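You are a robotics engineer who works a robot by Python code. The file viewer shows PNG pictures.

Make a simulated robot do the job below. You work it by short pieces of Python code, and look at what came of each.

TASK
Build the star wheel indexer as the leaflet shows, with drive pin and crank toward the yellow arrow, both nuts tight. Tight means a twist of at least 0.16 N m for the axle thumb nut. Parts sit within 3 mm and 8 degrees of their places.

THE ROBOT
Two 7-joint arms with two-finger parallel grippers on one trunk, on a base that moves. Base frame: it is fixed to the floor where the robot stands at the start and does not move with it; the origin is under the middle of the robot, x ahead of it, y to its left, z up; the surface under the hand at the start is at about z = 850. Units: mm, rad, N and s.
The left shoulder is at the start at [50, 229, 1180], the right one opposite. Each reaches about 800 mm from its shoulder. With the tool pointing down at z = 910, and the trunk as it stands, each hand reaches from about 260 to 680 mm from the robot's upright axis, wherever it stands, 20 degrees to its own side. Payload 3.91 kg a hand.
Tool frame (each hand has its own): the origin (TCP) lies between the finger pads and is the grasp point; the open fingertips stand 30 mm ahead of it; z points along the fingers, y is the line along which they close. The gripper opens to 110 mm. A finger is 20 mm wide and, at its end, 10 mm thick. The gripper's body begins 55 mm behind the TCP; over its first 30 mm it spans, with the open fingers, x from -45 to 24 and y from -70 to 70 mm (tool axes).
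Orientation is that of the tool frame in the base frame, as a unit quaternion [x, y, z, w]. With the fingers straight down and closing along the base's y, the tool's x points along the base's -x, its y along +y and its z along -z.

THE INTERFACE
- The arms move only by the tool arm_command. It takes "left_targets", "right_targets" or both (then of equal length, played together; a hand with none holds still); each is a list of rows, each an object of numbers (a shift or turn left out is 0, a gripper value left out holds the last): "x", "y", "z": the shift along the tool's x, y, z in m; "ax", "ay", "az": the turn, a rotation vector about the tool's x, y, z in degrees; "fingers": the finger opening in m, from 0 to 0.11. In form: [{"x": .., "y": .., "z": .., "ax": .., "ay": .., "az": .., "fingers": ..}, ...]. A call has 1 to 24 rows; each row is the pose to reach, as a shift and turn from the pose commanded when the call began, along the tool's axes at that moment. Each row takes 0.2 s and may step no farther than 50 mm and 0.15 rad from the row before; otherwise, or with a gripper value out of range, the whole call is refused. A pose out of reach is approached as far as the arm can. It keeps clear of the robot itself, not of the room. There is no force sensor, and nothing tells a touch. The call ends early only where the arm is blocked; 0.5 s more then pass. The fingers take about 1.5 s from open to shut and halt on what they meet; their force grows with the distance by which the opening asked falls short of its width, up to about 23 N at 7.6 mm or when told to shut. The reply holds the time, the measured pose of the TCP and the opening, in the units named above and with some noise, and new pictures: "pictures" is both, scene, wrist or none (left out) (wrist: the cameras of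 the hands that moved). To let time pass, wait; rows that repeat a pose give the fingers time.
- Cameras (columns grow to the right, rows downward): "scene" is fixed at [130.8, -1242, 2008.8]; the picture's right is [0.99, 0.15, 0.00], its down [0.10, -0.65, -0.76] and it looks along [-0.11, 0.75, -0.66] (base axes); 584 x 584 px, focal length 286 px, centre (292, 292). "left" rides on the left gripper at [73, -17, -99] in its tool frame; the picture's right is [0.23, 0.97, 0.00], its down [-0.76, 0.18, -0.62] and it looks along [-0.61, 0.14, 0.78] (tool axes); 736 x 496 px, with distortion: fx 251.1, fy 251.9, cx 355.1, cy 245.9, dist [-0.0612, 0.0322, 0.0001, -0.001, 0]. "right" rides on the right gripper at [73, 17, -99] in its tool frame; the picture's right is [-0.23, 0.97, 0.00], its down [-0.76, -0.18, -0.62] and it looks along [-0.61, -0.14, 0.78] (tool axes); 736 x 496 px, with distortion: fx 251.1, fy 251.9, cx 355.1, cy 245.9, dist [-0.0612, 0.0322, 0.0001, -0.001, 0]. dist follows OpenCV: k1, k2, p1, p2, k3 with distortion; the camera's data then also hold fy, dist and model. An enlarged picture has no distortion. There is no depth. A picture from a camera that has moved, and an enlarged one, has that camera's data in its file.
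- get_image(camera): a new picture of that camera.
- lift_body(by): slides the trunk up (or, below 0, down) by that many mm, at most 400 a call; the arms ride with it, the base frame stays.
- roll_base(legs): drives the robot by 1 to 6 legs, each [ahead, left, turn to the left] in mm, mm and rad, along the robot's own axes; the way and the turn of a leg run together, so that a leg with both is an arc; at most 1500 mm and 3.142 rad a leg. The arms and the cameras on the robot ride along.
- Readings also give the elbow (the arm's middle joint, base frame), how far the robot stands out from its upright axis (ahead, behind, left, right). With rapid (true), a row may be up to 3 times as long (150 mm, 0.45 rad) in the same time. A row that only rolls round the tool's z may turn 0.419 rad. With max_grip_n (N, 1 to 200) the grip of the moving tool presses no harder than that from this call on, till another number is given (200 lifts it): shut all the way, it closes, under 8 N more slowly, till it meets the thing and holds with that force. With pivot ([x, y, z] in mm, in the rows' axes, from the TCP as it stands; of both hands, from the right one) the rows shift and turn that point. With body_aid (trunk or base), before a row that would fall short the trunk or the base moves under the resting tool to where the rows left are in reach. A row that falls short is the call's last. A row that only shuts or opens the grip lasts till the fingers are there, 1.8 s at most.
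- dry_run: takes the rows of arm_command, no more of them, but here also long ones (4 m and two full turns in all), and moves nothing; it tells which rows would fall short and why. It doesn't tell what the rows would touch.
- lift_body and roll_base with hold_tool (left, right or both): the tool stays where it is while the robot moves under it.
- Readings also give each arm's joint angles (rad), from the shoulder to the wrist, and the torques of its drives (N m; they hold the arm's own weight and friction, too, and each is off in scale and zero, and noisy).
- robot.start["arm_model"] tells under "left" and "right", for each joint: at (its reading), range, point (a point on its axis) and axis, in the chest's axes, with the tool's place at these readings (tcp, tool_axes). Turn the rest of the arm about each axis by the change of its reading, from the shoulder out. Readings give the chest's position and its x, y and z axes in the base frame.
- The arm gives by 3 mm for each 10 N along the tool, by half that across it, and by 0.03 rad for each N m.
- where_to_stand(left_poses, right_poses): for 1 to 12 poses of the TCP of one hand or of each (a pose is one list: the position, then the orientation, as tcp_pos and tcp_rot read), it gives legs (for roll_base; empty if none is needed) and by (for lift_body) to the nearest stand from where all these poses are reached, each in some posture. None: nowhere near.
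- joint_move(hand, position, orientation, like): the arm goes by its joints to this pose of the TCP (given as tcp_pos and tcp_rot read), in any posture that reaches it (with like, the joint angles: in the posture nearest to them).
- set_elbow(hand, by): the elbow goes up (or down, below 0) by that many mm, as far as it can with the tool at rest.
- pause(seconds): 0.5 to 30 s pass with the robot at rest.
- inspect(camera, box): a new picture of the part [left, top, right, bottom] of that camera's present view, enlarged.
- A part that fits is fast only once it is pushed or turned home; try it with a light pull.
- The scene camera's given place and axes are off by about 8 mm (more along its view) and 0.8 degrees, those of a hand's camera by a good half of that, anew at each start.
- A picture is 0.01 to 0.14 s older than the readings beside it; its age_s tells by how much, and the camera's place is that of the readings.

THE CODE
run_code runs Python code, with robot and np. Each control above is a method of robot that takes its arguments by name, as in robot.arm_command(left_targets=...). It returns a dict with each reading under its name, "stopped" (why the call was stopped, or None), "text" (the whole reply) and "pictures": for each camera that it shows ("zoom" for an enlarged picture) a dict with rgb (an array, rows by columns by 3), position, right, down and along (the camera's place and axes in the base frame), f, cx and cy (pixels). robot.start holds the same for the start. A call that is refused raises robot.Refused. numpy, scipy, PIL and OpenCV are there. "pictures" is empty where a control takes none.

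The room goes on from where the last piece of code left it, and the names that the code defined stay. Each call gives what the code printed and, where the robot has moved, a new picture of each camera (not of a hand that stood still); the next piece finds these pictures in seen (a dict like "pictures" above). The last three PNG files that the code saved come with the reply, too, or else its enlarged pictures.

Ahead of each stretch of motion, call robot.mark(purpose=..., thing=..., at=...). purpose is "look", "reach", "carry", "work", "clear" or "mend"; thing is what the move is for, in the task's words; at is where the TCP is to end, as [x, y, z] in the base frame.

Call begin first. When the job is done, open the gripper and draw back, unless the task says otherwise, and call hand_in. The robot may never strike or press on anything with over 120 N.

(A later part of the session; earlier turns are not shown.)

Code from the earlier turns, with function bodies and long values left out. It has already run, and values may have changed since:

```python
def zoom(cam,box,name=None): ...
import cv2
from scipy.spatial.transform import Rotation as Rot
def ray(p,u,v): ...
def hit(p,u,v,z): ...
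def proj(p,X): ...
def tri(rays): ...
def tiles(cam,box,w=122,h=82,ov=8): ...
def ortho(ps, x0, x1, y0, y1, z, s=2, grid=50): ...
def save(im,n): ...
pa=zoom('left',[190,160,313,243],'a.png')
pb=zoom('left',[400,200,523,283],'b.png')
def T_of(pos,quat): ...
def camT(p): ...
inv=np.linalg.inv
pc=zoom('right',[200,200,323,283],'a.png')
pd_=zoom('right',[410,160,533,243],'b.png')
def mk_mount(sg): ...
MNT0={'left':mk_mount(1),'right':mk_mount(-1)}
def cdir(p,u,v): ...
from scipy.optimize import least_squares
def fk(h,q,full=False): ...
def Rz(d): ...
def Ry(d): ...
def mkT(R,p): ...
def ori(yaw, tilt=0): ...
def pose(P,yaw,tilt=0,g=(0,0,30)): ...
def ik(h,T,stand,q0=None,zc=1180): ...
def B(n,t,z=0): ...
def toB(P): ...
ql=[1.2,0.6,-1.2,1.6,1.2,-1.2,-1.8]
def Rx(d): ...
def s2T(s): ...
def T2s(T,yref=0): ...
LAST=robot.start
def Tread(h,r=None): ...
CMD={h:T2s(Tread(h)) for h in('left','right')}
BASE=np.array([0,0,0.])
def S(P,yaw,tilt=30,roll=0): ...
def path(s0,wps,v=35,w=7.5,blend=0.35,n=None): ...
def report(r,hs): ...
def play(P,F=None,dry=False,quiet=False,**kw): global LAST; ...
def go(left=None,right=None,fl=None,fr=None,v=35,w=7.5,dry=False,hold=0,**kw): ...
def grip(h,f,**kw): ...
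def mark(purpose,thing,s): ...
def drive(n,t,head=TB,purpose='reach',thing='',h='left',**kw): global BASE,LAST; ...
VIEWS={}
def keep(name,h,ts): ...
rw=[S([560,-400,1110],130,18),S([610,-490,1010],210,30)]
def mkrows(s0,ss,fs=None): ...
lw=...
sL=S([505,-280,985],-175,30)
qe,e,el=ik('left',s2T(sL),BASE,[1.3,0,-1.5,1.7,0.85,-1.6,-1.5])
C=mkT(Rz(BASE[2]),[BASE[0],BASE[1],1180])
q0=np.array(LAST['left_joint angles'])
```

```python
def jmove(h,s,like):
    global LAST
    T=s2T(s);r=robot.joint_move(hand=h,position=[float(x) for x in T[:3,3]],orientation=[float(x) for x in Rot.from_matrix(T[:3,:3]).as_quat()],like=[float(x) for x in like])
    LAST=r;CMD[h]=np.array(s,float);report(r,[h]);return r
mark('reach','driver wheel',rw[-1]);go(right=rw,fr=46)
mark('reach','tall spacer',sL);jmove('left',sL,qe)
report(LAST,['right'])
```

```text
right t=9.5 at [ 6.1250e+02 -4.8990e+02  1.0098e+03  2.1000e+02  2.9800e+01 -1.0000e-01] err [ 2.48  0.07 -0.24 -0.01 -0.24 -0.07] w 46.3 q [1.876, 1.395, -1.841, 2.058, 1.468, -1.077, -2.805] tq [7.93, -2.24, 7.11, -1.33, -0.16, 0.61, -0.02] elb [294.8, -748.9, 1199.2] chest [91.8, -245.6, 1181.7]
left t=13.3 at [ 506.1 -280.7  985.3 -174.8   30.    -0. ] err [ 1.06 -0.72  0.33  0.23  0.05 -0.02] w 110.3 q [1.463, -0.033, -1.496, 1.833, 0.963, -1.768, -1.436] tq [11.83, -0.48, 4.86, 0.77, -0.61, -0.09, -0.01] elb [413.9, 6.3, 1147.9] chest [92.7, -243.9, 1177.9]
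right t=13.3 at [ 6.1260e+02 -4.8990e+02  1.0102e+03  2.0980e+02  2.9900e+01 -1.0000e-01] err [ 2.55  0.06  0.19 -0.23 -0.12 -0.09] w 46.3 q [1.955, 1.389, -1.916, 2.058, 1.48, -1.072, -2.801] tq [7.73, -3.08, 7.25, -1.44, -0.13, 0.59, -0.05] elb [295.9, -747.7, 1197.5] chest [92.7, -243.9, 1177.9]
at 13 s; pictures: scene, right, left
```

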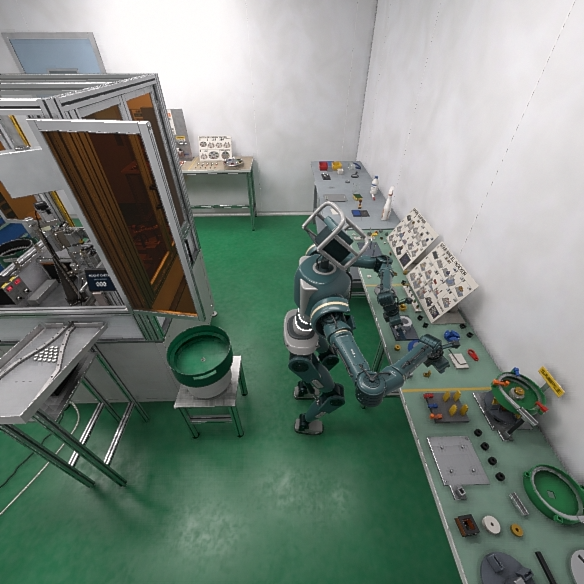

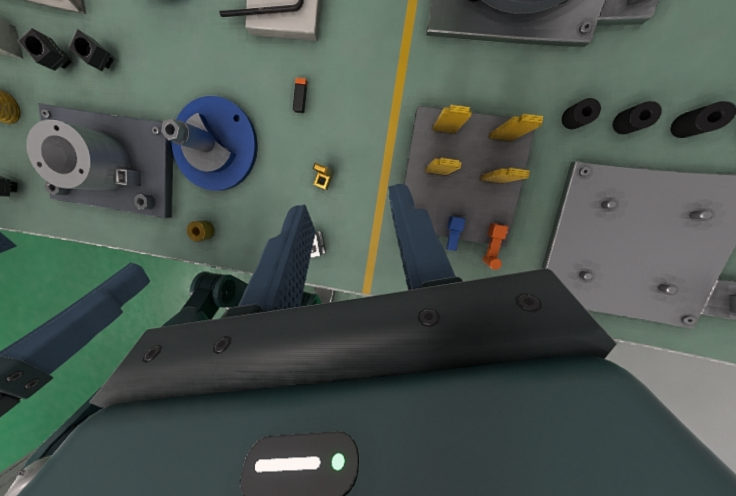

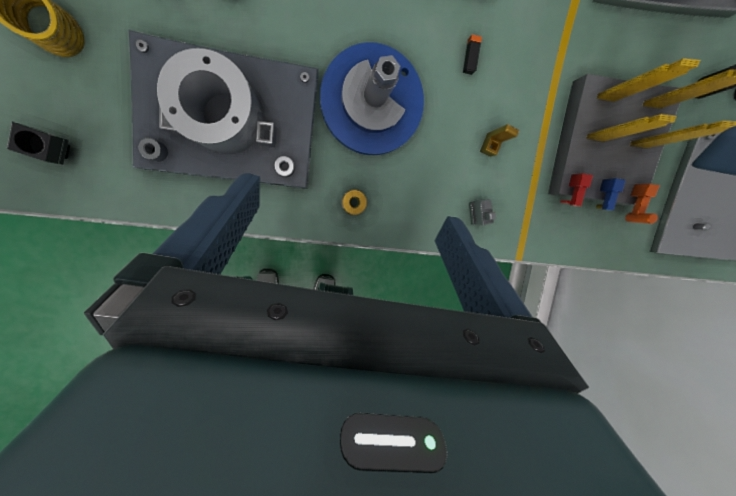

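```python
from scipy import ndimage as ndi, signal
keep('L2','left',tiles('left',[10,0,480,240]))
keep('R2','right',tiles('right',[0,0,430,270]))
MNT={h:np.eye(4) for h in('left','right')}   # correction, camera frame
def VT(V): return V.get('Tr',V['T']@MNT[V['h']])
def rectify(V,c,half,s,T=None,ex=None,single=True):
    T=VT(V) if T is None else T
    g=(np.arange(int(2*half*s)+1)-int(2*half*s)/2)/s
    ex=np.eye(3) if ex is None else ex
    A,Bv=np.meshgrid(-g,-g)   # up=+x, left=+y
    P=np.asarray(c,float)+Bv[...,None]*ex[:,0]+A[...,None]*ex[:,1]
    Q=(P-T[:3,3])@T[:3,:3];x=Q[...,0]/Q[...,2];y=Q[...,1]/Q[...,2]
    ms=[]
    for p in V['ts']:
        hh,ww=p['rgb'].shape[:2];u=x[::8,::8]*p['f']+p['cx']-.5;v=y[::8,::8]*p['f']+p['cy']-.5
        ms.append(((u>0)&(u<ww-1)&(v>0)&(v<hh-1)&(Q[::8,::8,2]>0)).mean()+1e-6*p['f'])
    out=np.zeros(x.shape+(3,),np.float32);lab=np.full(x.shape,-1)
    for i in np.argsort(ms)[::-1]:
        if ms[i]<0.004:break
        p=V['ts'][i];hh,ww=p['rgb'].shape[:2];u=(x*p['f']+p['cx']-.5).astype(np.float32);v=(y*p['f']+p['cy']-.5).astype(np.float32)
        ok=(u>0)&(u<ww-1)&(v>0)&(v<hh-1)&(lab<0)
        if ok.any(): out[ok]=cv2.remap(p['rgb'].astype(np.float32),u,v,cv2.INTER_LINEAR)[ok];lab[ok]=i
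        if (lab>=0).all():break
    return out,lab,g
def grads(im,lab,sig=1.0):
    L=np.log(im+12)*60
    gx=np.stack([ndi.gaussian_filter(L[...,k],sig,order=(0,1)) for k in range(3)],-1);gy=np.stack([ndi.gaussian_filter(L[...,k],sig,order=(1,0)) for k in range(3)],-1)
    k=int(4*sig)|1;bad=(ndi.maximum_filter(lab,k+2)!=ndi.minimum_filter(lab,k+2))|(lab<0);gx[bad]=0;gy[bad]=0
    return gx,gy
def circ(V,c,r,search=4,rtol=0.8,s=None,T=None,arc=None,ex=None,win=0.35):
    T=VT(V) if T is None else T;c=np.asarray(c,float);ex=np.eye(3) if ex is None else ex
    s=s or float(np.clip(1450/np.linalg.norm(c-T[:3,3])*1.2,3,12));s=min(s,450/(r+search))
    half=r+search+rtol+1.5;im,lab,g=rectify(V,c,half,s,T,ex)
    if (lab>=0).mean()<0.4:return None
    gx,gy=grads(im,lab,1.2);m=len(g);c0=(m-1)/2
    Jxx=(gx*gx).sum(-1);Jyy=(gy*gy).sum(-1);Jxy=(gx*gy).sum(-1);mag=np.sqrt(Jxx+Jyy)+1e-6;wgt=np.tanh(mag/4)/mag**2
    a=(Jxx-Jyy)*wgt;b=2*Jxy*wgt
    th=np.linspace(0,2*np.pi,int(np.clip(r*12,60,240)),endpoint=False) if arc is None else np.radians(np.linspace(arc[0],arc[1],120))
    du,dv=-np.sin(th),-np.cos(th)   # th = heading
    best=(-9,);ns=int(search*s)
    for rr in np.arange(r-rtol,r+rtol+1e-6,max(0.12,1/s)):
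        acc=np.zeros((2*ns+1,2*ns+1));ci=int(c0)
        for x,y in zip(du,dv):
            i=ci+int(round(rr*s*y));j=ci+int(round(rr*s*x));acc+=a[i-ns:i+ns+1,j-ns:j+ns+1]*(x*x-y*y)+b[i-ns:i+ns+1,j-ns:j+ns+1]*2*x*y
        k=np.unravel_index(acc.argmax(),acc.shape)
        if acc[k]/len(th)>best[0]:best=(acc[k]/len(th),ci+k[1]-ns,ci+k[0]-ns,rr*s)
    x=np.array(best[1:],float);w=max(2.5,win*s)
    for it in range(2):
        tt=np.linspace(-w,w,21);U=x[0]+(x[2]+tt)*du[:,None];Vv=x[1]+(x[2]+tt)*dv[:,None]
        G=np.sqrt(sum((ndi.map_coordinates(gx[...,k],[Vv,U],order=1)*du[:,None]+ndi.map_coordinates(gy[...,k],[Vv,U],order=1)*dv[:,None])**2 for k in range(3)))
        k=G.argmax(1);I=np.arange(len(th));ok=(k>0)&(k<20)&(G[I,k]>1.0);k=np.clip(k,1,19)
        off=0.5*(G[I,k-1]-G[I,k+1])/(G[I,k-1]-2*G[I,k]+G[I,k+1]-1e-9);rr=x[2]+tt[k]+off*(tt[1]-tt[0])
        pu,pv=(x[0]+rr*du)[ok],(x[1]+rr*dv)[ok]
        if ok.sum()<8:return None
        rf=rtol==0
        so=least_squares(lambda y:np.r_[np.hypot(pu-y[0],pv-y[1])-(r*s if rf else y[2]),1e-3*(y[2]-r*s)],x,loss='cauchy',f_scale=0.5);x=so.x
    inl=np.abs(so.fun[:-1])<1.0
    C=c+ex[:,0]*(c0-x[1])/s+ex[:,1]*(c0-x[0])/s
    dbg=np.clip(im,0,255).astype(np.uint8);z=300/m;dbg=cv2.resize(dbg,(300,300),interpolation=cv2.INTER_CUBIC)
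    for u,v,o in zip(pu,pv,inl):cv2.circle(dbg,(int((u+.5)*z),int((v+.5)*z)),1,(0,255,0) if o else (255,0,0),-1)
    d=T[:3,:3].T@(C-T[:3,3]);pts=c+np.outer((c0-pv[inl])/s,ex[:,0])+np.outer((c0-pu[inl])/s,ex[:,1]);dd=(pts-T[:3,3])@T[:3,:3]
    return dict(c=C,r=x[2]/s,q=inl.sum()/len(th),d=d/np.linalg.norm(d),dist=np.linalg.norm(d),dbg=dbg,e=dd/np.linalg.norm(dd,axis=1)[:,None])
def sheet(ims,n=5,labels=None):
    ims=[i.copy() for i in ims]
    if labels:
        for i,l in zip(ims,labels):cv2.putText(i,l,(3,14),0,0.5,(255,255,0),1)
    while len(ims)%n:ims.append(np.zeros_like(ims[0]))
    return np.vstack([np.hstack(ims[i:i+n]) for i in range(0,len(ims),n)])
def orth(V,c,half,s,grid=10,T=None,ex=None):
    im,lab,g=rectify(V,c,half,s,T,ex);out=np.clip(im,0,255).astype(np.uint8);m=len(g);c0=(m-1)/2
    if grid:
        for x in np.arange(np.ceil((c[0]-half)/grid)*grid,c[0]+half,grid):
            v=int(round(c0-(x-c[0])*s));cv2.putText(out,'%d'%x,(2,v+4),0,0.4,(255,0,0),1)
            for y in np.arange(np.ceil((c[1]-half)/grid)*grid,c[1]+half,grid):cv2.drawMarker(out,(int(round(c0-(y-c[1])*s)),v),(255,0,255),cv2.MARKER_CROSS,4,1)
        for y in np.arange(np.ceil((c[1]-half)/grid)*grid,c[1]+half,grid):cv2.putText(out,'%d'%y,(int(c0-(y-c[1])*s)-14,12),0,0.4,(255,0,0),1)
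    return out
save(np.hstack([orth(VIEWS[k],[580,-200,860],150,2,50) for k in('R1','R2','L2')]),'a.png')
```

```text
at 13 s; pictures: a.png
```

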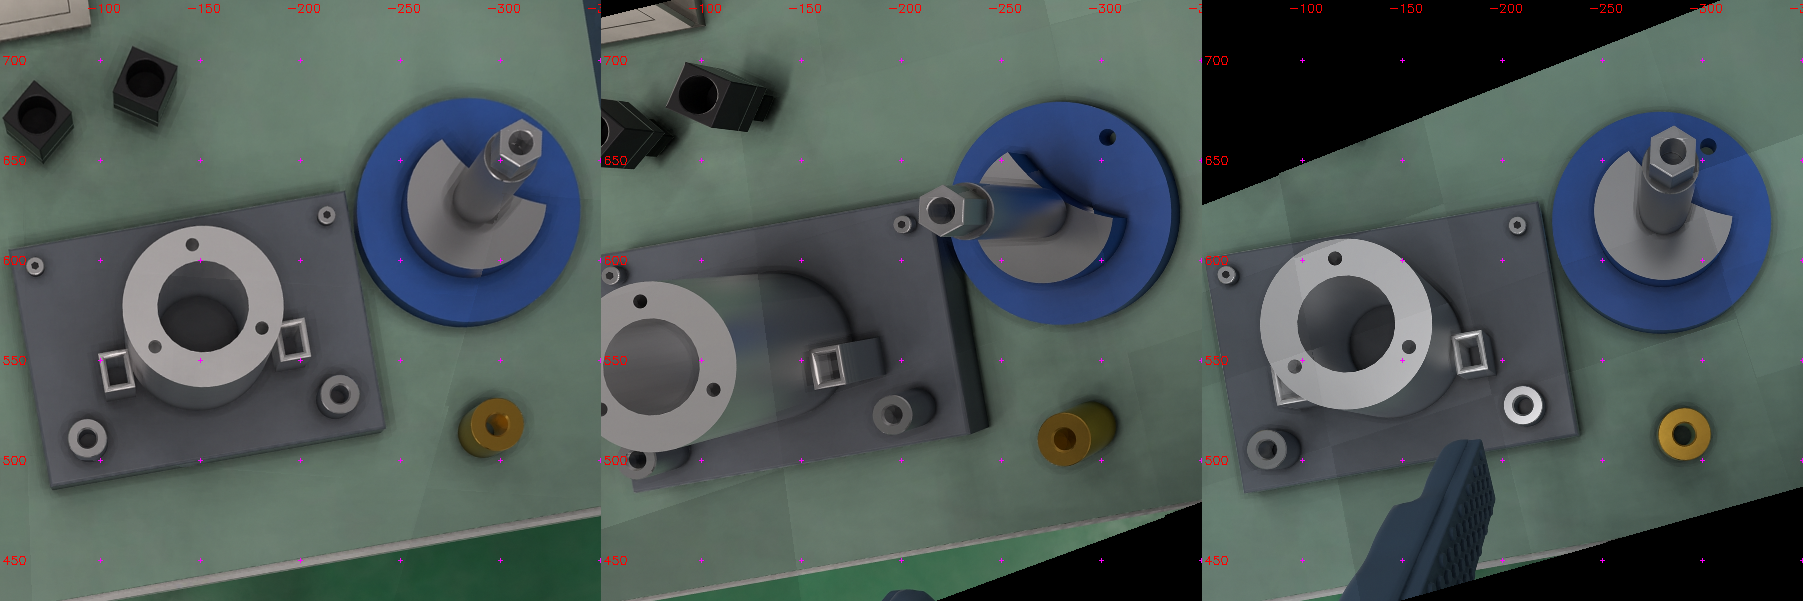

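```python
FE={}
def rough(name,r,obs,zp):
    rays=[]
    for k,(x,y) in obs.items():
        o=VT(VIEWS[k])[:3,3];d=np.array([x,y,zp])-o;rays.append((o,d/np.linalg.norm(d)))
    X,e=tri(rays);FE[name]=dict(c=X,r=r);print(name,X.round(1),np.round(e,1))
def px(*L): return {k:(730-p[1]/2,-50-(p[0]-601*i)/2) for i,(k,p) in enumerate(zip(('R1','R2','L2'),L)) if p}
rough('gb2',4.3,px((326,215),(902,224),(1517,225)),860)
rough('gb1',4.3,px((35,266),(610,275),(1226,274)),860)
rough('gp1',9,px((87,438),(637,460),(1267,450)),860)
rough('gp2',9,px((339,394),(892,414),(1523,405)),860)
rough('ghous',20,px((203,306),(651,367),(1346,324)),860)
rough('spA',12.5,px((497,424),(1064,439),(1684,434)),860)
rough('drvtop',5.5,px((521,143),(941,211),(1673,151)),860)
rough('drvdisc',55,px((468,210),(1060,213),(1662,220)),860)
rough('drvhole',4,px(None,(1107,137),(1708,146)),860)
rough('n4',9,px((145,78),(698,94),None),860)
save(np.vstack([np.hstack([orth(VIEWS[k],c,190,2,50) for k in('L0','L1')]) for c in([480,300,860],[480,700,860])]),'a.png')
```

```text
gb2 [ 616.7 -210.   869. ] [1.8 1.4 2.9]
gb1 [592.3 -68.3 868.8] [1.1 1.1 2.1]
gp1 [506.4 -94.5 878.2] [0.8 0.9 1.6]
gp2 [ 527.6 -214.6  878.5] [1.  1.4 2. ]
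ghous [ 557.8 -147.8  910.3] [1.  1.1 2. ]
spA [ 514.2 -291.2  873.6] [1.8 1.3 2.4]
drvtop [ 622.  -281.5  923.8] [2.2 1.5 3.2]
drvdisc [ 622.2 -281.3  862.2] [2.3 1.3 3.2]
drvhole [ 660.2 -302.7  857.7] [1.8 1.8]
n4 [ 679.5 -122.6  877.9] [0.4 0.4]
at 13 s; pictures: a.png
```

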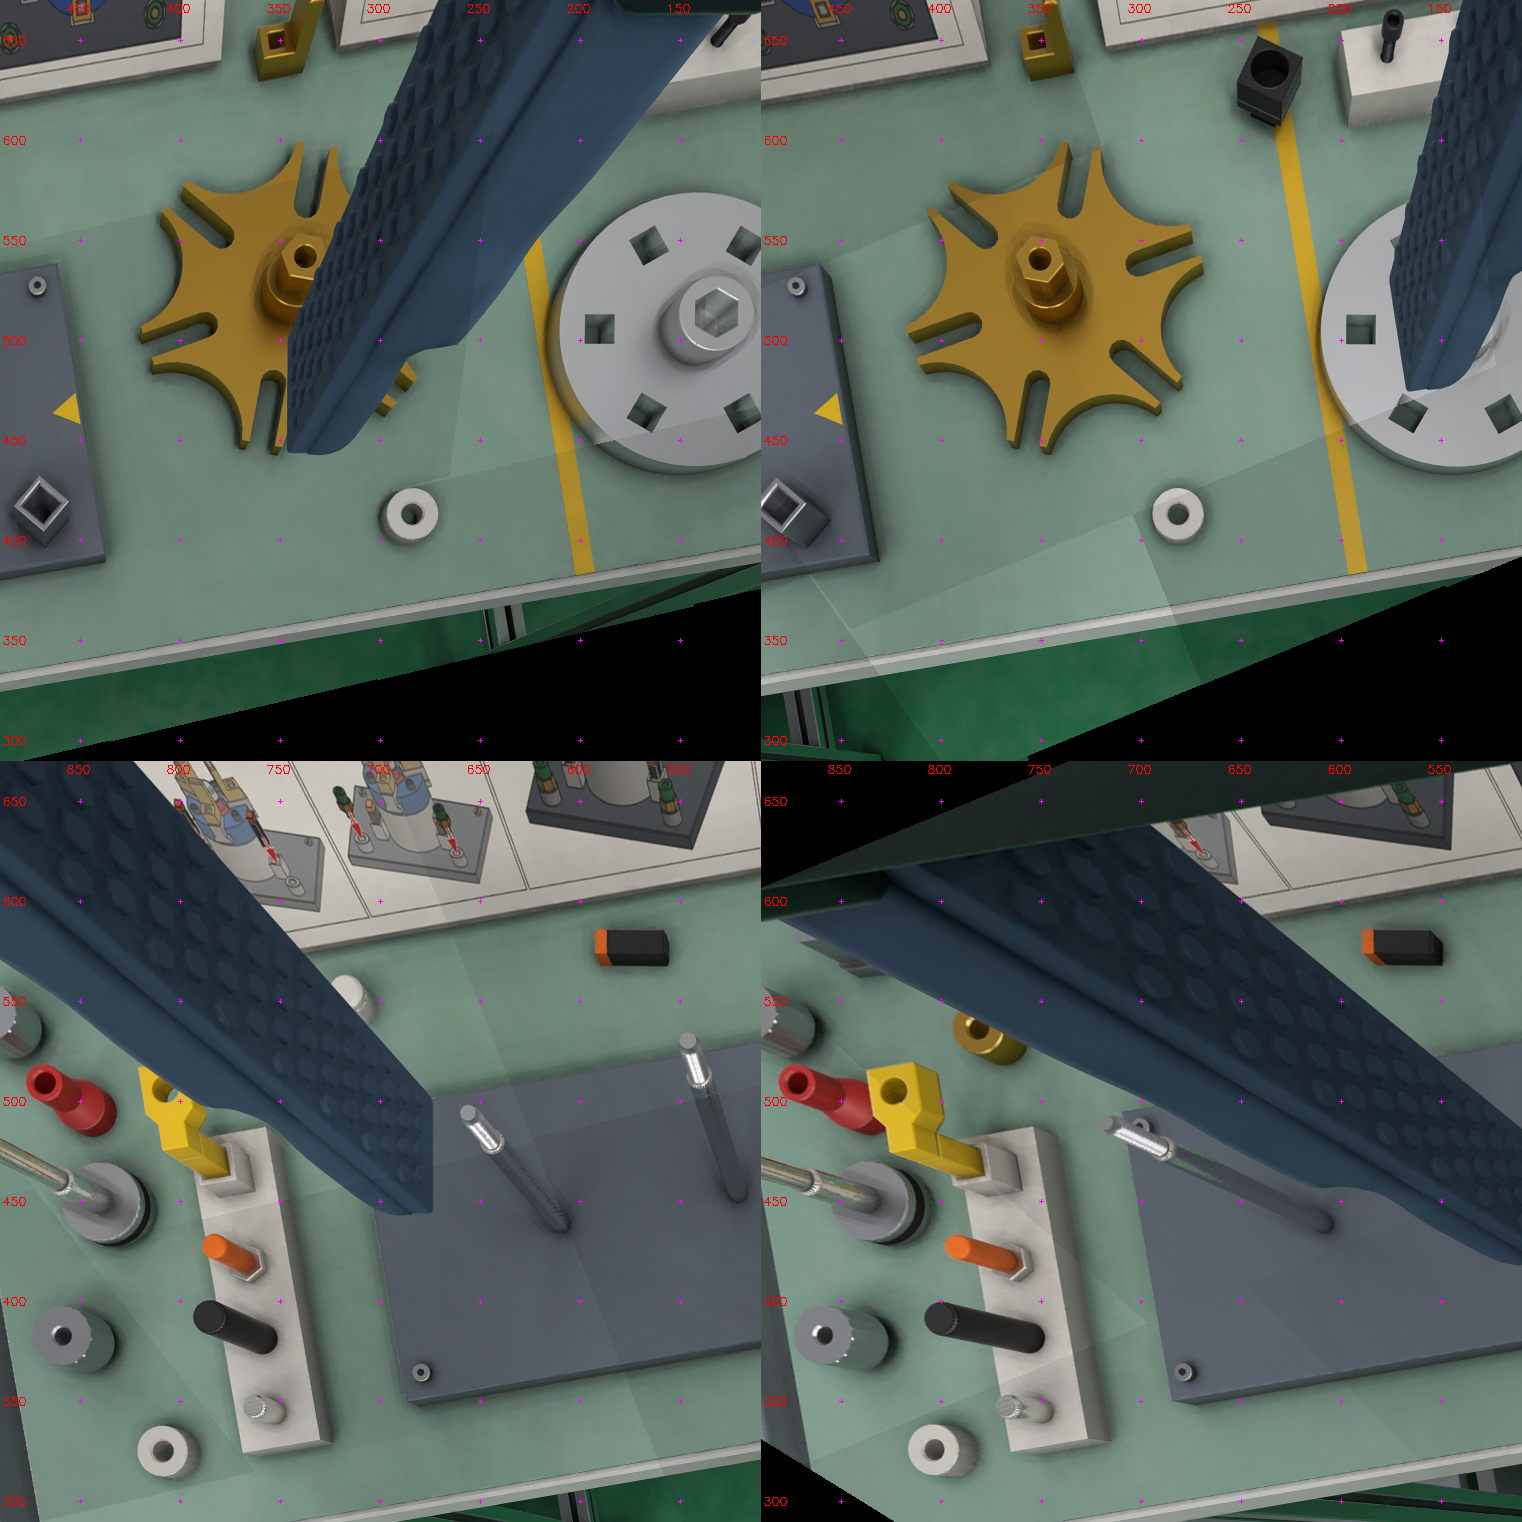

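```python
def px2(row,*L):
    y0=(490,890)[row];return {k:(670-(p[1]-761*row)/2,y0-(p[0]-761*i)/2) for i,(k,p) in enumerate(zip(('L0','L1'),L)) if p}
rough('bFR',4.3,px2(0,(37,285),(796,285)),860)
rough('w1',12.7,px2(0,(412,514),(1178,514)),860)
rough('startop',5.5,px2(0,(305,256),(1039,259)),860)
rough('dial',68,px2(0,(697,329),(1457,329)),860)
rough('bNL',4.3,px2(1,(421,1372),(1183,1372)),860)
rough('w2',12.5,px2(1,(163,1450),(934,1449)),860)
rough('nut1',14.5,px2(1,(62,1335),(824,1334)),860)
rough('red',8.5,px2(1,(45,1082),(797,1082)),860)
rough('axS',3,px2(1,(468,1112),(1107,1123)),860)
OBS={}
def measure(k,names,search=5,rtol=0.8,show=True,qmin=0.55):
    ims=[];lb=[];V=VIEWS[k]
    for n in names:
        f=FE[n];m=circ(V,f['c'],f['r'],search,rtol,arc=f.get('arc'))
        if m is None:continue
        ims.append(m['dbg']);lb.append('%s %s r%.2f q%.2f'%(k,n,m['r'],m['q']))
        if m['q']>qmin:OBS[k,n]=m
        else:OBS.pop((k,n),None)
    return ims,lb
I=[];Lb=[]
G=['gb2','gb1','gp1','gp2','ghous','spA','drvtop','drvdisc','drvhole','n4'];H=['bFR','w1','startop','dial','bNL','w2','nut1','red','axS']
for k,N in(('R0',['gb1','gp1','gp2','spA','n4','bFR','w1','startop','dial']),('R1',G+['w1','startop','dial']),('R2',G),('L2',G[:-1]),('L0',H),('L1',H+['gb1','gp1','n4'])):
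    a,b=measure(k,N);I+=a;Lb+=b
save(cv2.resize(sheet(I,10,Lb),None,fx=.66,fy=.66,interpolation=cv2.INTER_AREA),'a.png')
print(Lb)
```

```text
bFR [526.2 471.4 861.8] [0. 0.]
w1 [414.8 281.9 855.4] [0.1 0.1]
startop [524.2 344.8 883.1] [0.2 0.2]
dial [504.9 142.3 860.9] [0. 0.]
bNL [364.7 680.  859.1] [0. 0.]
w2 [327.4 817.2 850.5] [0.1 0.1]
nut1 [383.7 860.5 858.6] [0.2 0.2]
red [504.5 859.4 867.7] [0.1 0.1]
axS [439.  611.  946.8] [0.3 0.3]
['R0 gb1 r4.26 q1.00', 'R0 gp1 r9.35 q0.96', 'R0 gp2 r9.42 q1.00', 'R0 spA r12.81 q0.95', 'R0 n4 r9.00 q1.00', 'R0 bFR r4.48 q1.00', 'R0 w1 r13.04 q1.00', 'R0 startop r5.25 q1.00', 'R0 dial r68.08 q0.98', 'R1 gb2 r4.25 q1.00', 'R1 gb1 r4.26 q1.00', 'R1 gp1 r9.28 q0.95', 'R1 gp2 r9.33 q1.00', 'R1 ghous r20.19 q1.00', 'R1 spA r12.82 q0.94', 'R1 drvtop r5.21 q1.00', 'R1 drvdisc r55.65 q0.97', 'R1 drvhole r3.02 q0.55', 'R1 n4 r9.08 q1.00', 'R1 w1 r13.04 q0.77', 'R1 startop r5.22 q1.00', 'R1 dial r68.03 q0.96', 'R2 gb2 r4.32 q0.98', 'R2 gb1 r4.38 q1.00', 'R2 gp1 r9.14 q0.52', 'R2 gp2 r9.32 q0.94', 'R2 ghous r20.05 q1.00', 'R2 spA r12.74 q1.00', 'R2 drvtop r5.26 q1.00', 'R2 drvdisc r55.31 q0.86', 'R2 drvhole r4.21 q1.00', 'R2 n4 r8.95 q0.97', 'L2 gb2 r4.15 q0.95', 'L2 gb1 r4.27 q0.87', 'L2 gp1 r9.25 q0.95', 'L2 gp2 r8.91 q0.92', 'L2 ghous r19.80 q0.95', 'L2 spA r12.33 q0.81', 'L2 drvtop r5.11 q0.98', 'L2 drvdisc r54.20 q0.83', 'L2 drvhole r4.14 q1.00', 'L0 bFR r4.41 q1.00', 'L0 w1 r13.04 q0.99', 'L0 startop r5.20 q1.00', 'L0 dial r68.24 q0.73', 'L0 bNL r4.44 q1.00', 'L0 w2 r12.98 q0.99', 'L0 nut1 r14.70 q0.91', 'L0 red r8.98 q0.92', 'L0 axS r3.00 q0.98', 'L1 bFR r4.45 q1.00', 'L1 w1 r13.00 q1.00', 'L1 startop r5.18 q1.00', 'L1 dial r68.04 q0.72', 'L1 bNL r4.49 q1.00', 'L1 w2 r13.02 q1.00', 'L1 nut1 r14.64 q0.79', 'L1 red r9.02 q0.90', 'L1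 axS r2.96 q0.98', 'L1 gb1 r4.45 q0.90', 'L1 gp1 r9.50 q0.94', 'L1 n4 r9.06 q0.98']
at 13 s; pictures: a.png
```

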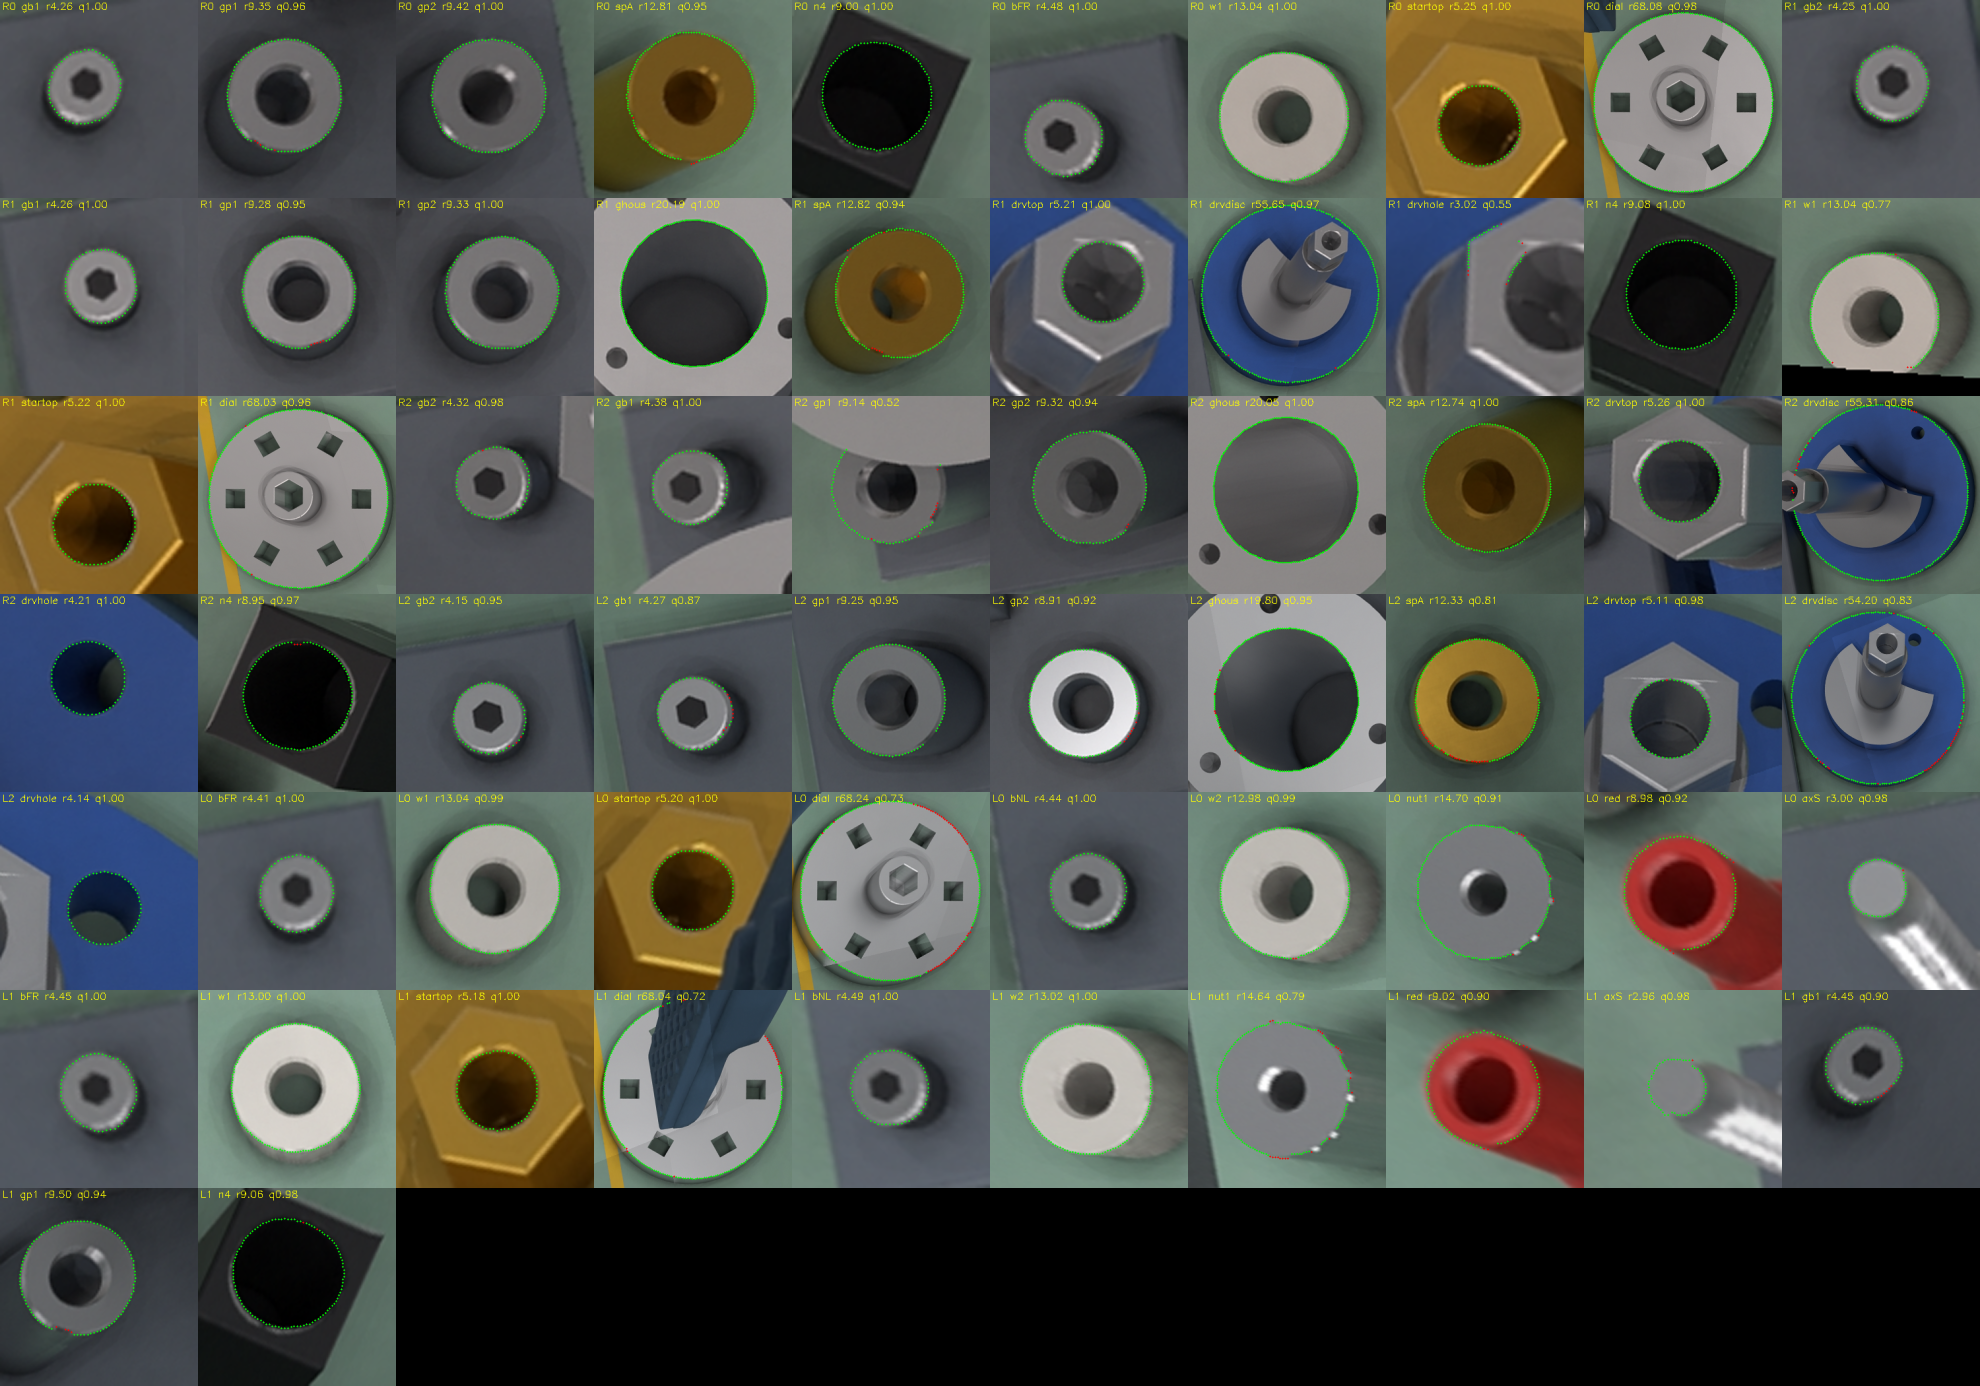

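```python
OBS.pop(('R1','drvhole'),None)
pe=zoom('right',[280,175,403,258],'a.png')
```

```text
at 13 s; pictures: a.png
```

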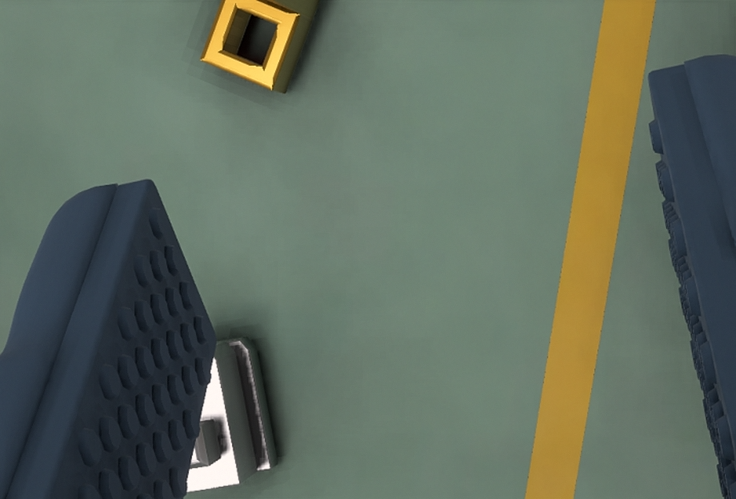

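```python
FOBS=[('left',cdir(pa,423,103),1,-1,110.3),('left',cdir(pa,423,287),-1,-1,110.3),('left',cdir(pb,281,103),1,1,110.3),('left',cdir(pb,204,245),-1,1,110.3),
('right',cdir(pc,332,97),1,-1,110.1),('right',cdir(pc,415,244),-1,-1,110.1),('right',cdir(pd_,221,96),1,1,110.1),('right',cdir(pd_,224,280),-1,1,110.1),
('right',cdir(pe,152,180),1,-1,46.3),('right',cdir(pe,216,339),-1,-1,46.3),('right',cdir(pe,648,73),1,1,46.3)]
def v2T(v): return mkT(Rot.from_rotvec(np.asarray(v[3:])/1e3).as_matrix(),v[:3])
def T2v(T): return np.r_[T[:3,3],1e3*Rot.from_matrix(T[:3,:3]).as_rotvec()]
SAMEZ=[('w1','w2'),('gb1','gb2'),('gp1','gp2'),('bFR','bNL'),('drvdisc','drvhole')]
SAMEXY=[('drvdisc','drvtop')]
def ba(usef=True,verbose=True):
    global MNT,FP
    vs=sorted({k for k,n in OBS});fs=sorted({n for k,n in OBS});vi={k:i for i,k in enumerate(vs)};fi={n:i for i,n in enumerate(fs)}
    nv,nf=len(vs),len(fs);O=list(OBS.items())
    iv=np.array([vi[k] for (k,n),m in O]);jf=np.array([fi[n] for (k,n),m in O]);D=np.array([m['d'] for _,m in O])
    sg=np.array([np.hypot(0.1,m['dist']*3e-4)*FE[n].get('sg',1) for (k,n),m in O])
    def un(x):
        M={'left':v2T(x[:6]),'right':v2T(x[6:12])};dv=x[15:15+6*nv].reshape(nv,6);X=x[15+6*nv:].reshape(nf,3)
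        Ts=np.array([VIEWS[k]['T']@v2T(dv[i])@M[VIEWS[k]['h']] for i,k in enumerate(vs)]);return M,dv,X,Ts
    def f(x,parts=False):
        M,dv,X,Ts=un(x);Q=np.einsum('nij,ni->nj',Ts[iv,:3,:3],X[jf]-Ts[iv,:3,3]);e=np.cross(Q,D)
        R=[(e/sg[:,None]).ravel(),(dv/[.8,.8,.8,1.2,1.2,1.2]).ravel(),x[:12]/np.array([3,3,3,6,6,6]*2),(x[12:15]-[9.7,0.8,30])/[1,1,.7]]
        R.append(np.ravel([T2v(inv(VIEWS[k]['tcp']@MNT0[VIEWS[k]['h']])@VIEWS[k]['T']@v2T(dv[i]))/[1.2,1.2,1.2,2.5,2.5,2.5] for i,k in enumerate(vs)]))
        R.append(np.array([(X[fi[a],2]-X[fi[b],2])/0.2 for a,b in SAMEZ if a in fi and b in fi]))
        R.append(np.ravel([(X[fi[a],:2]-X[fi[b],:2])/0.3 for a,b in SAMEXY if a in fi and b in fi]))
        R.append(np.ravel([(X[i]-FE[n]['c'])/30 for i,n in enumerate(fs)]))
        ef=[]
        for h,d,sx,sy,w in FOBS:
            Tm=MNT0[h]@M[h];P=np.array([sx*x[12],sy*(w/2+x[13]),x[14]]);ef.append(np.cross(Tm[:3,:3].T@(P-Tm[:3,3]),d))
        R.append(np.ravel(ef)/(0.3 if usef else 100))
        return (e,np.array(ef)) if parts else np.concatenate(R)
    x0=np.r_[T2v(MNT['left']),T2v(MNT['right']),9.7,.8,30,np.zeros(6*nv),np.ravel([FE[n]['c'] for n in fs])]
    s=least_squares(f,x0,loss='soft_l1',f_scale=2,x_scale='jac',max_nfev=40);M,dv,X,Ts=un(s.x);e,ef=f(s.x,True)
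    sd=np.sqrt(np.diag(inv(s.jac.T@s.jac)))
    MNT=M;FP=s.x[12:15]
    for k in vs:VIEWS[k]['Tr']=Ts[vi[k]]
    for n in fs:FE[n]['c']=X[fi[n]].copy()
    if verbose:
        for j,h in enumerate(M):print(h,'mount',(MNT0[h]@M[h])[:3,3].round(2),'corr',s.x[6*j:6*j+6].round(1),'sd',sd[6*j:6*j+6].round(1))
        print('finger',FP.round(2),'res',np.linalg.norm(ef,axis=1).round(2))
        print({k:dv[vi[k]].round(1).tolist() for k in vs})
        print('rms',np.sqrt((e**2).sum(1).mean()).round(3),[(kn,round(float(np.linalg.norm(ee)),2)) for (kn,_),ee in zip(O,e) if np.linalg.norm(ee)>0.45])
        print({n:FE[n]['c'].round(1).tolist() for n in fs})
np.set_printoptions(suppress=True,linewidth=200)
ba(False);ba(True)
```

```text
left mount [  74.05  -18.13 -100.67] corr [-0.9  0.  -2.1  5.4  9.   2.2] sd [0.9 1.2 2.  1.7 1.4 1.7]
right mount [ 70.83  20.13 -97.81] corr [ 3.5  0.4  1.8  4.  -2.   0.9] sd [0.8 1.1 2.  1.3 1.3 1.6]
finger [ 9.7  0.8 30. ] res [0.9  1.1  0.86 0.89 0.91 0.66 0.99 1.21 1.07 0.89 1.  ]
{'L0': [-0.7, 0.4, -0.8, 0.1, -0.2, -0.1], 'L1': [-0.3, 0.6, 0.3, -0.4, 0.6, -0.2], 'L2': [0.7, -0.4, -0.3, 0.4, -0.1, 0.4], 'R0': [-0.4, 0.3, -0.2, 0.4, -0.3, 0.2], 'R1': [0.0, 0.2, -0.1, -0.4, 0.3, -0.1], 'R2': [0.6, 0.2, -0.4, -0.2, 0.1, 0.2]}
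rms 0.054 []
{'axS': [434.4, 611.3, 950.8], 'bFR': [521.2, 473.2, 863.8], 'bNL': [359.6, 680.5, 863.8], 'dial': [502.6, 144.3, 859.2], 'drvdisc': [625.3, -281.4, 857.5], 'drvhole': [663.5, -305.3, 857.5], 'drvtop': [625.4, -281.4, 919.6], 'gb1': [594.9, -65.2, 864.3], 'gb2': [619.9, -209.1, 864.2], 'ghous': [560.1, -145.3, 905.6], 'gp1': [508.1, -91.5, 873.2], 'gp2': [529.3, -213.6, 873.2], 'n4': [682.0, -119.6, 872.7], 'nut1': [377.1, 859.1, 865.8], 'red': [498.3, 860.3, 872.2], 'spA': [515.7, -291.7, 868.1], 'startop': [520.9, 346.6, 883.2], 'w1': [411.6, 283.9, 856.8], 'w2': [321.5, 817.1, 856.8]}
left mount [  74.05  -19.16 -100.56] corr [-1.9 -0.2 -2.2  5.7  9.9  1.6] sd [0.3 0.5 1.  1.6 1.2 1.1]
right mount [ 71.46  20.06 -96.99] corr [ 3.3 -0.6  2.1  3.3 -1.4 -0.1] sd [0.2 0.5 1.  1.2 1.1 1.1]
finger [ 9.66  0.78 29.83] res [0.2  0.35 0.08 0.16 0.06 0.22 0.07 0.24 0.17 0.13 0.07]
{'L0': [-0.6, 0.2, -0.8, 0.3, -0.1, -0.2], 'L1': [-0.1, 0.5, 0.5, -0.4, 0.7, -0.3], 'L2': [1.2, -0.3, -0.1, 0.3, -0.1, 0.4], 'R0': [-0.4, 0.6, -0.0, 0.3, -0.2, 0.4], 'R1': [0.2, 0.5, -0.1, -0.5, 0.5, 0.0], 'R2': [0.3, 0.5, -0.6, -0.2, -0.2, 0.0]}
rms 0.055 []
{'axS': [433.7, 610.4, 950.8], 'bFR': [520.5, 472.5, 863.8], 'bNL': [358.9, 679.5, 863.9], 'dial': [502.2, 144.1, 859.3], 'drvdisc': [625.4, -281.0, 857.6], 'drvhole': [663.5, -304.9, 857.6], 'drvtop': [625.4, -281.0, 919.6], 'gb1': [594.7, -65.1, 864.3], 'gb2': [619.8, -208.7, 864.3], 'ghous': [560.0, -145.1, 905.6], 'gp1': [508.1, -91.4, 873.2], 'gp2': [529.4, -213.3, 873.2], 'n4': [681.8, -119.3, 872.7], 'nut1': [376.2, 857.9, 865.9], 'red': [497.1, 859.2, 872.3], 'spA': [515.8, -291.4, 868.2], 'startop': [520.3, 346.1, 883.3], 'w1': [411.2, 283.3, 856.9], 'w2': [320.6, 815.9, 856.9]}
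at 13 s; pictures: none, as the robot has not moved
```

```python
def TM(h): return MNT0[h]@MNT[h]
def actual(k):
    V=VIEWS[k];return T2s(VT(V)@inv(TM(V['h'])),V['cmd'][3])
def fwd(yaw): return np.array([-np.cos(np.radians(yaw)),-np.sin(np.radians(yaw)),0])
Z=np.array([0,0,1.,0,0,0])
OFF={'left':actual('L2')-CMD['left'],'right':actual('R2')-CMD['right']};print(OFF)
c=FE['spA']['c'];sg=S(np.r_[(c+4*fwd(-175))[:2],857.5],-175,30);sg[:3]-=OFF['left'][:3]
mark('reach','tall spacer',sg)
go(left=[sg+45*Z,sg],fl=44,v=[25,12])
def look(name,h,names=(),box=None,search=3,rtol=0.5):
    # new view: enlarged tiles round the named features
    p0=robot.get_image(camera=h)['pictures'][h];ts=[];T=camT(p0)@MNT[h]
    pp=dict(p0);pp.update(position=T[:3,3],right=T[:3,0],down=T[:3,1],along=T[:3,2])
    boxes=[]
    for n in names:
        f=FE[n] if isinstance(n,str) else n;th=np.linspace(0,6.28,16);uv=proj(pp,f['c']+(f['r']+5)*np.c_[np.cos(th),np.sin(th),0*th]);lo,hi=uv.min(0),uv.max(0);m=(lo+hi)/2
        if m[0]<5 or m[0]>731 or m[1]<5 or m[1]>400:continue
        if any(b[0]<=lo[0] and b[1]<=lo[1] and b[2]>=hi[0] and b[3]>=hi[1] for b in boxes):continue
        w=min(730,max(123,hi[0]-lo[0],(hi[1]-lo[1])*736/496));hh=w*496/736
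        l=np.clip(m[0]-w/2,0,736-w);t=np.clip(m[1]-hh/2,0,496-hh);boxes.append([int(l),int(t),int(l+w),int(t+hh)])
    for b in boxes: ts.append(robot.inspect(camera=h,box=b)['pictures']['zoom'])
    if box: ts+=tiles(h,box)
    return keep(name,h,ts)
V=look('L3','left',['spA','gp2','gp1','gb2','drvdisc'])
I,Lb=measure('L3',['spA','gp2','gp1','drvdisc']);save(sheet(I,4,Lb),'a.png');ba();print(actual('L3'),actual('L3')-CMD['left'])
```

```text
{'left': array([-0.11838955,  0.06432664, -0.18491284,  0.1990837 ,  0.03952354,  0.01069296]), 'right': array([ 1.81082193,  1.21896023, -0.57423925, -0.21953066, -0.11547477, -0.08906618])}
left t=15.5 at [ 519.5 -292.3  858.  -174.9   30.1   -0.2] err [-0.47 -1.17  0.35  0.15  0.05 -0.16] w 43.4 q [1.274, -0.068, -1.728, 1.658, 0.742, -1.543, -1.414] tq [11.16, -2.16, 4.69, 1.23, -0.67, 0.0, -0.02] elb [402.2, -4.3, 1084.4] chest [92.6, -243.9, 1178.0]
left mount [  74.05  -19.14 -100.55] corr [-1.8 -0.2 -2.2  5.7  9.8  1.5] sd [0.3 0.5 0.9 1.6 1.2 1.1]
right mount [ 71.48  20.08 -97.02] corr [ 3.3 -0.6  2.   3.2 -1.5 -0.1] sd [0.2 0.5 1.  1.2 1.1 1.1]
finger [ 9.66  0.78 29.82] res [0.2  0.35 0.1  0.16 0.05 0.21 0.07 0.24 0.17 0.13 0.08]
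{'L0': [-0.7, 0.2, -0.8, 0.3, -0.2, -0.2], 'L1': [-0.1, 0.5, 0.5, -0.4, 0.7, -0.3], 'L2': [1.2, -0.3, -0.3, 0.3, -0.0, 0.5], 'L3': [0.2, 0.0, 0.2, 0.0, -0.2, -0.4], 'R0': [-0.5, 0.6, -0.1, 0.3, -0.2, 0.4], 'R1': [0.2, 0.6, -0.1, -0.5, 0.5, 0.0], 'R2': [0.3, 0.6, -0.6, -0.2, -0.2, 0.0]}
rms 0.055 []
{'axS': [433.7, 610.2, 950.8], 'bFR': [520.5, 472.4, 863.9], 'bNL': [358.9, 679.3, 863.9], 'dial': [502.2, 144.0, 859.4], 'drvdisc': [625.3, -281.0, 857.7], 'drvhole': [663.5, -304.9, 857.7], 'drvtop': [625.4, -281.0, 919.7], 'gb1': [594.7, -65.1, 864.5], 'gb2': [619.8, -208.8, 864.4], 'ghous': [560.0, -145.1, 905.8], 'gp1': [508.0, -91.4, 873.4], 'gp2': [529.3, -213.3, 873.4], 'n4': [681.7, -119.4, 872.9], 'nut1': [376.2, 857.7, 865.9], 'red': [497.1, 859.0, 872.3], 'spA': [515.8, -291.4, 868.3], 'startop': [520.3, 346.0, 883.3], 'w1': [411.2, 283.2, 857.0], 'w2': [320.7, 815.6, 857.0]}
[ 519.54266573 -291.7350379   857.55968525 -174.91825634   30.0669599    -0.09883031] [-0.38437216 -0.62069744 -0.1252276   0.08174366  0.0669599  -0.09883031]
at 16 s; pictures: scene, left, a.png
```

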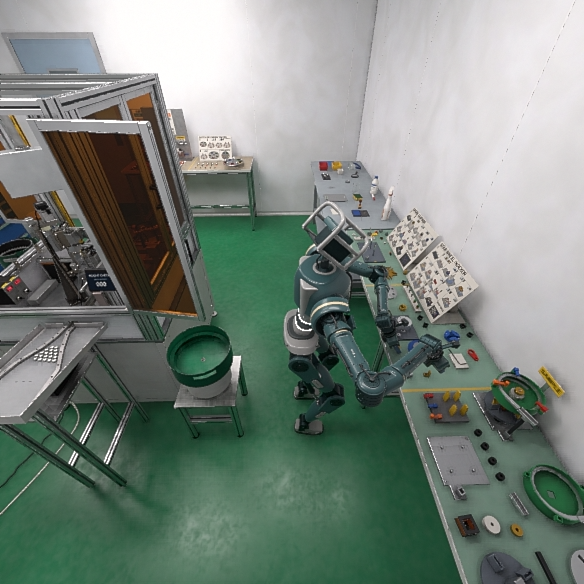

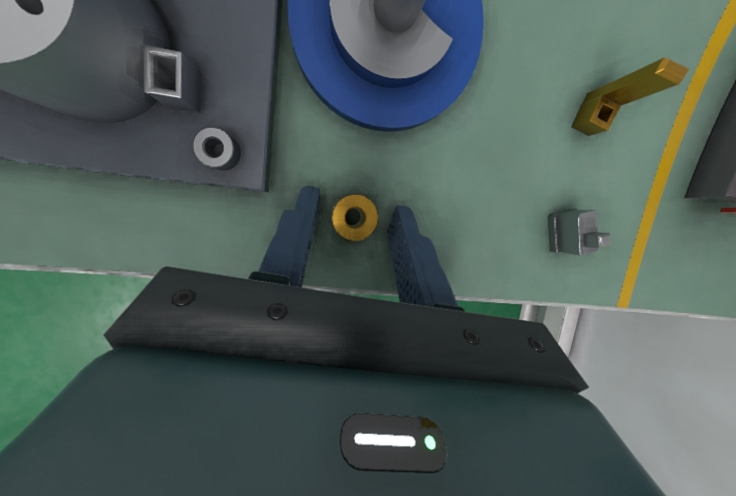

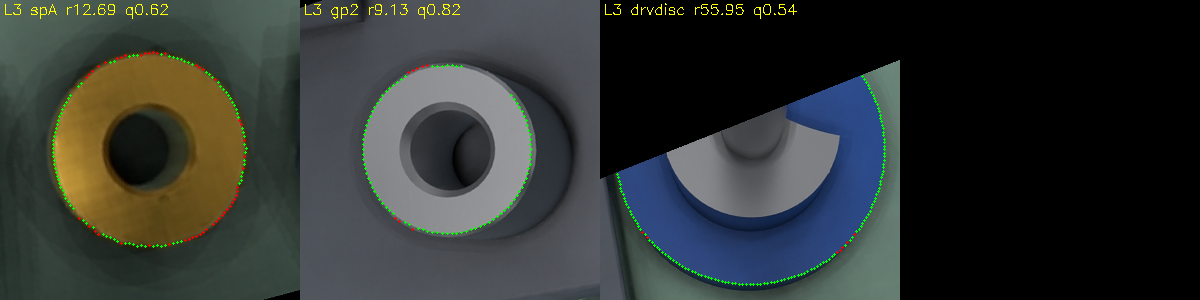

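```python
grip('left',0)
assert 20<LAST['left_width']<28
sl=S(B(529,-114,1005),-170,30)
c=FE['drvtop']['c'];sgD=S(np.r_[(c+8*fwd(220))[:2],888],220,30);sgD[:3]-=OFF['right'][:3]
mark('carry','tall spacer',sl)
lw=[CMD['left']+90*Z,S(B(480,-260,985),-173,30),sl]
go(left=lw,v=[25,35,35])
mark('reach','driver wheel',sgD+62*Z)
go(right=[sgD+62*Z])
V=look('R3','right',['drvtop','drvhole','gp2','gb2','ghous'])
I,Lb=measure('R3',['drvtop','drvhole','gp2','gb2','ghous']);ba(verbose=False);print(actual('R3'),actual('R3')-CMD['right'],FE['drvtop'])
p=zoom('left',[295,175,418,258],'b.png')
save(sheet(I,5,Lb),'a.png')
```

```text
left t=16.3 at [ 519.5 -292.3  857.7 -175.    30.1   -0.1] err [-0.46 -1.14  0.05  0.01  0.05 -0.08] w 25.3 q [1.274, -0.068, -1.728, 1.658, 0.742, -1.541, -1.414] tq [11.75, -1.89, 5.05, 1.69, -0.56, -0.04, 0.03] elb [400.9, -3.6, 1083.6] chest [92.6, -243.9, 1177.9]
left t=19.4 at [ 540.8  -25.1 1005.2 -170.1   30.1   -0.1] err [ 0.23 -0.9   0.16 -0.12  0.14 -0.07] w 25.3 q [1.477, 0.77, -1.403, 2.135, 1.054, -1.576, -1.805] tq [11.31, 0.91, 4.73, 0.16, -0.74, 0.25, 0.02] elb [303.6, 223.9, 1159.8] chest [92.7, -244.0, 1177.9]
right t=21.5 at [ 629.  -278.   950.4  220.2   30.1    0.1] err [-0.67 -0.86 -0.14  0.17  0.06  0.14] w 46.3 q [1.744, 0.757, -1.918, 1.906, 1.255, -0.897, -2.393] tq [13.35, -0.03, 7.25, -0.98, -0.27, 0.48, -0.08] elb [443.5, -624.5, 1217.1] chest [91.9, -245.0, 1181.5]
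[ 629.23260777 -278.00893623  950.15787086  220.23139009   30.0499257     0.1739992 ] [-0.46243709 -0.92056387 -0.41636839  0.23139009  0.0499257   0.1739992 ] {'c': array([ 625.47186571, -281.08889606,  919.49894036]), 'r': 5.5}
at 21 s; pictures: scene, right, left, b.png, a.png
```

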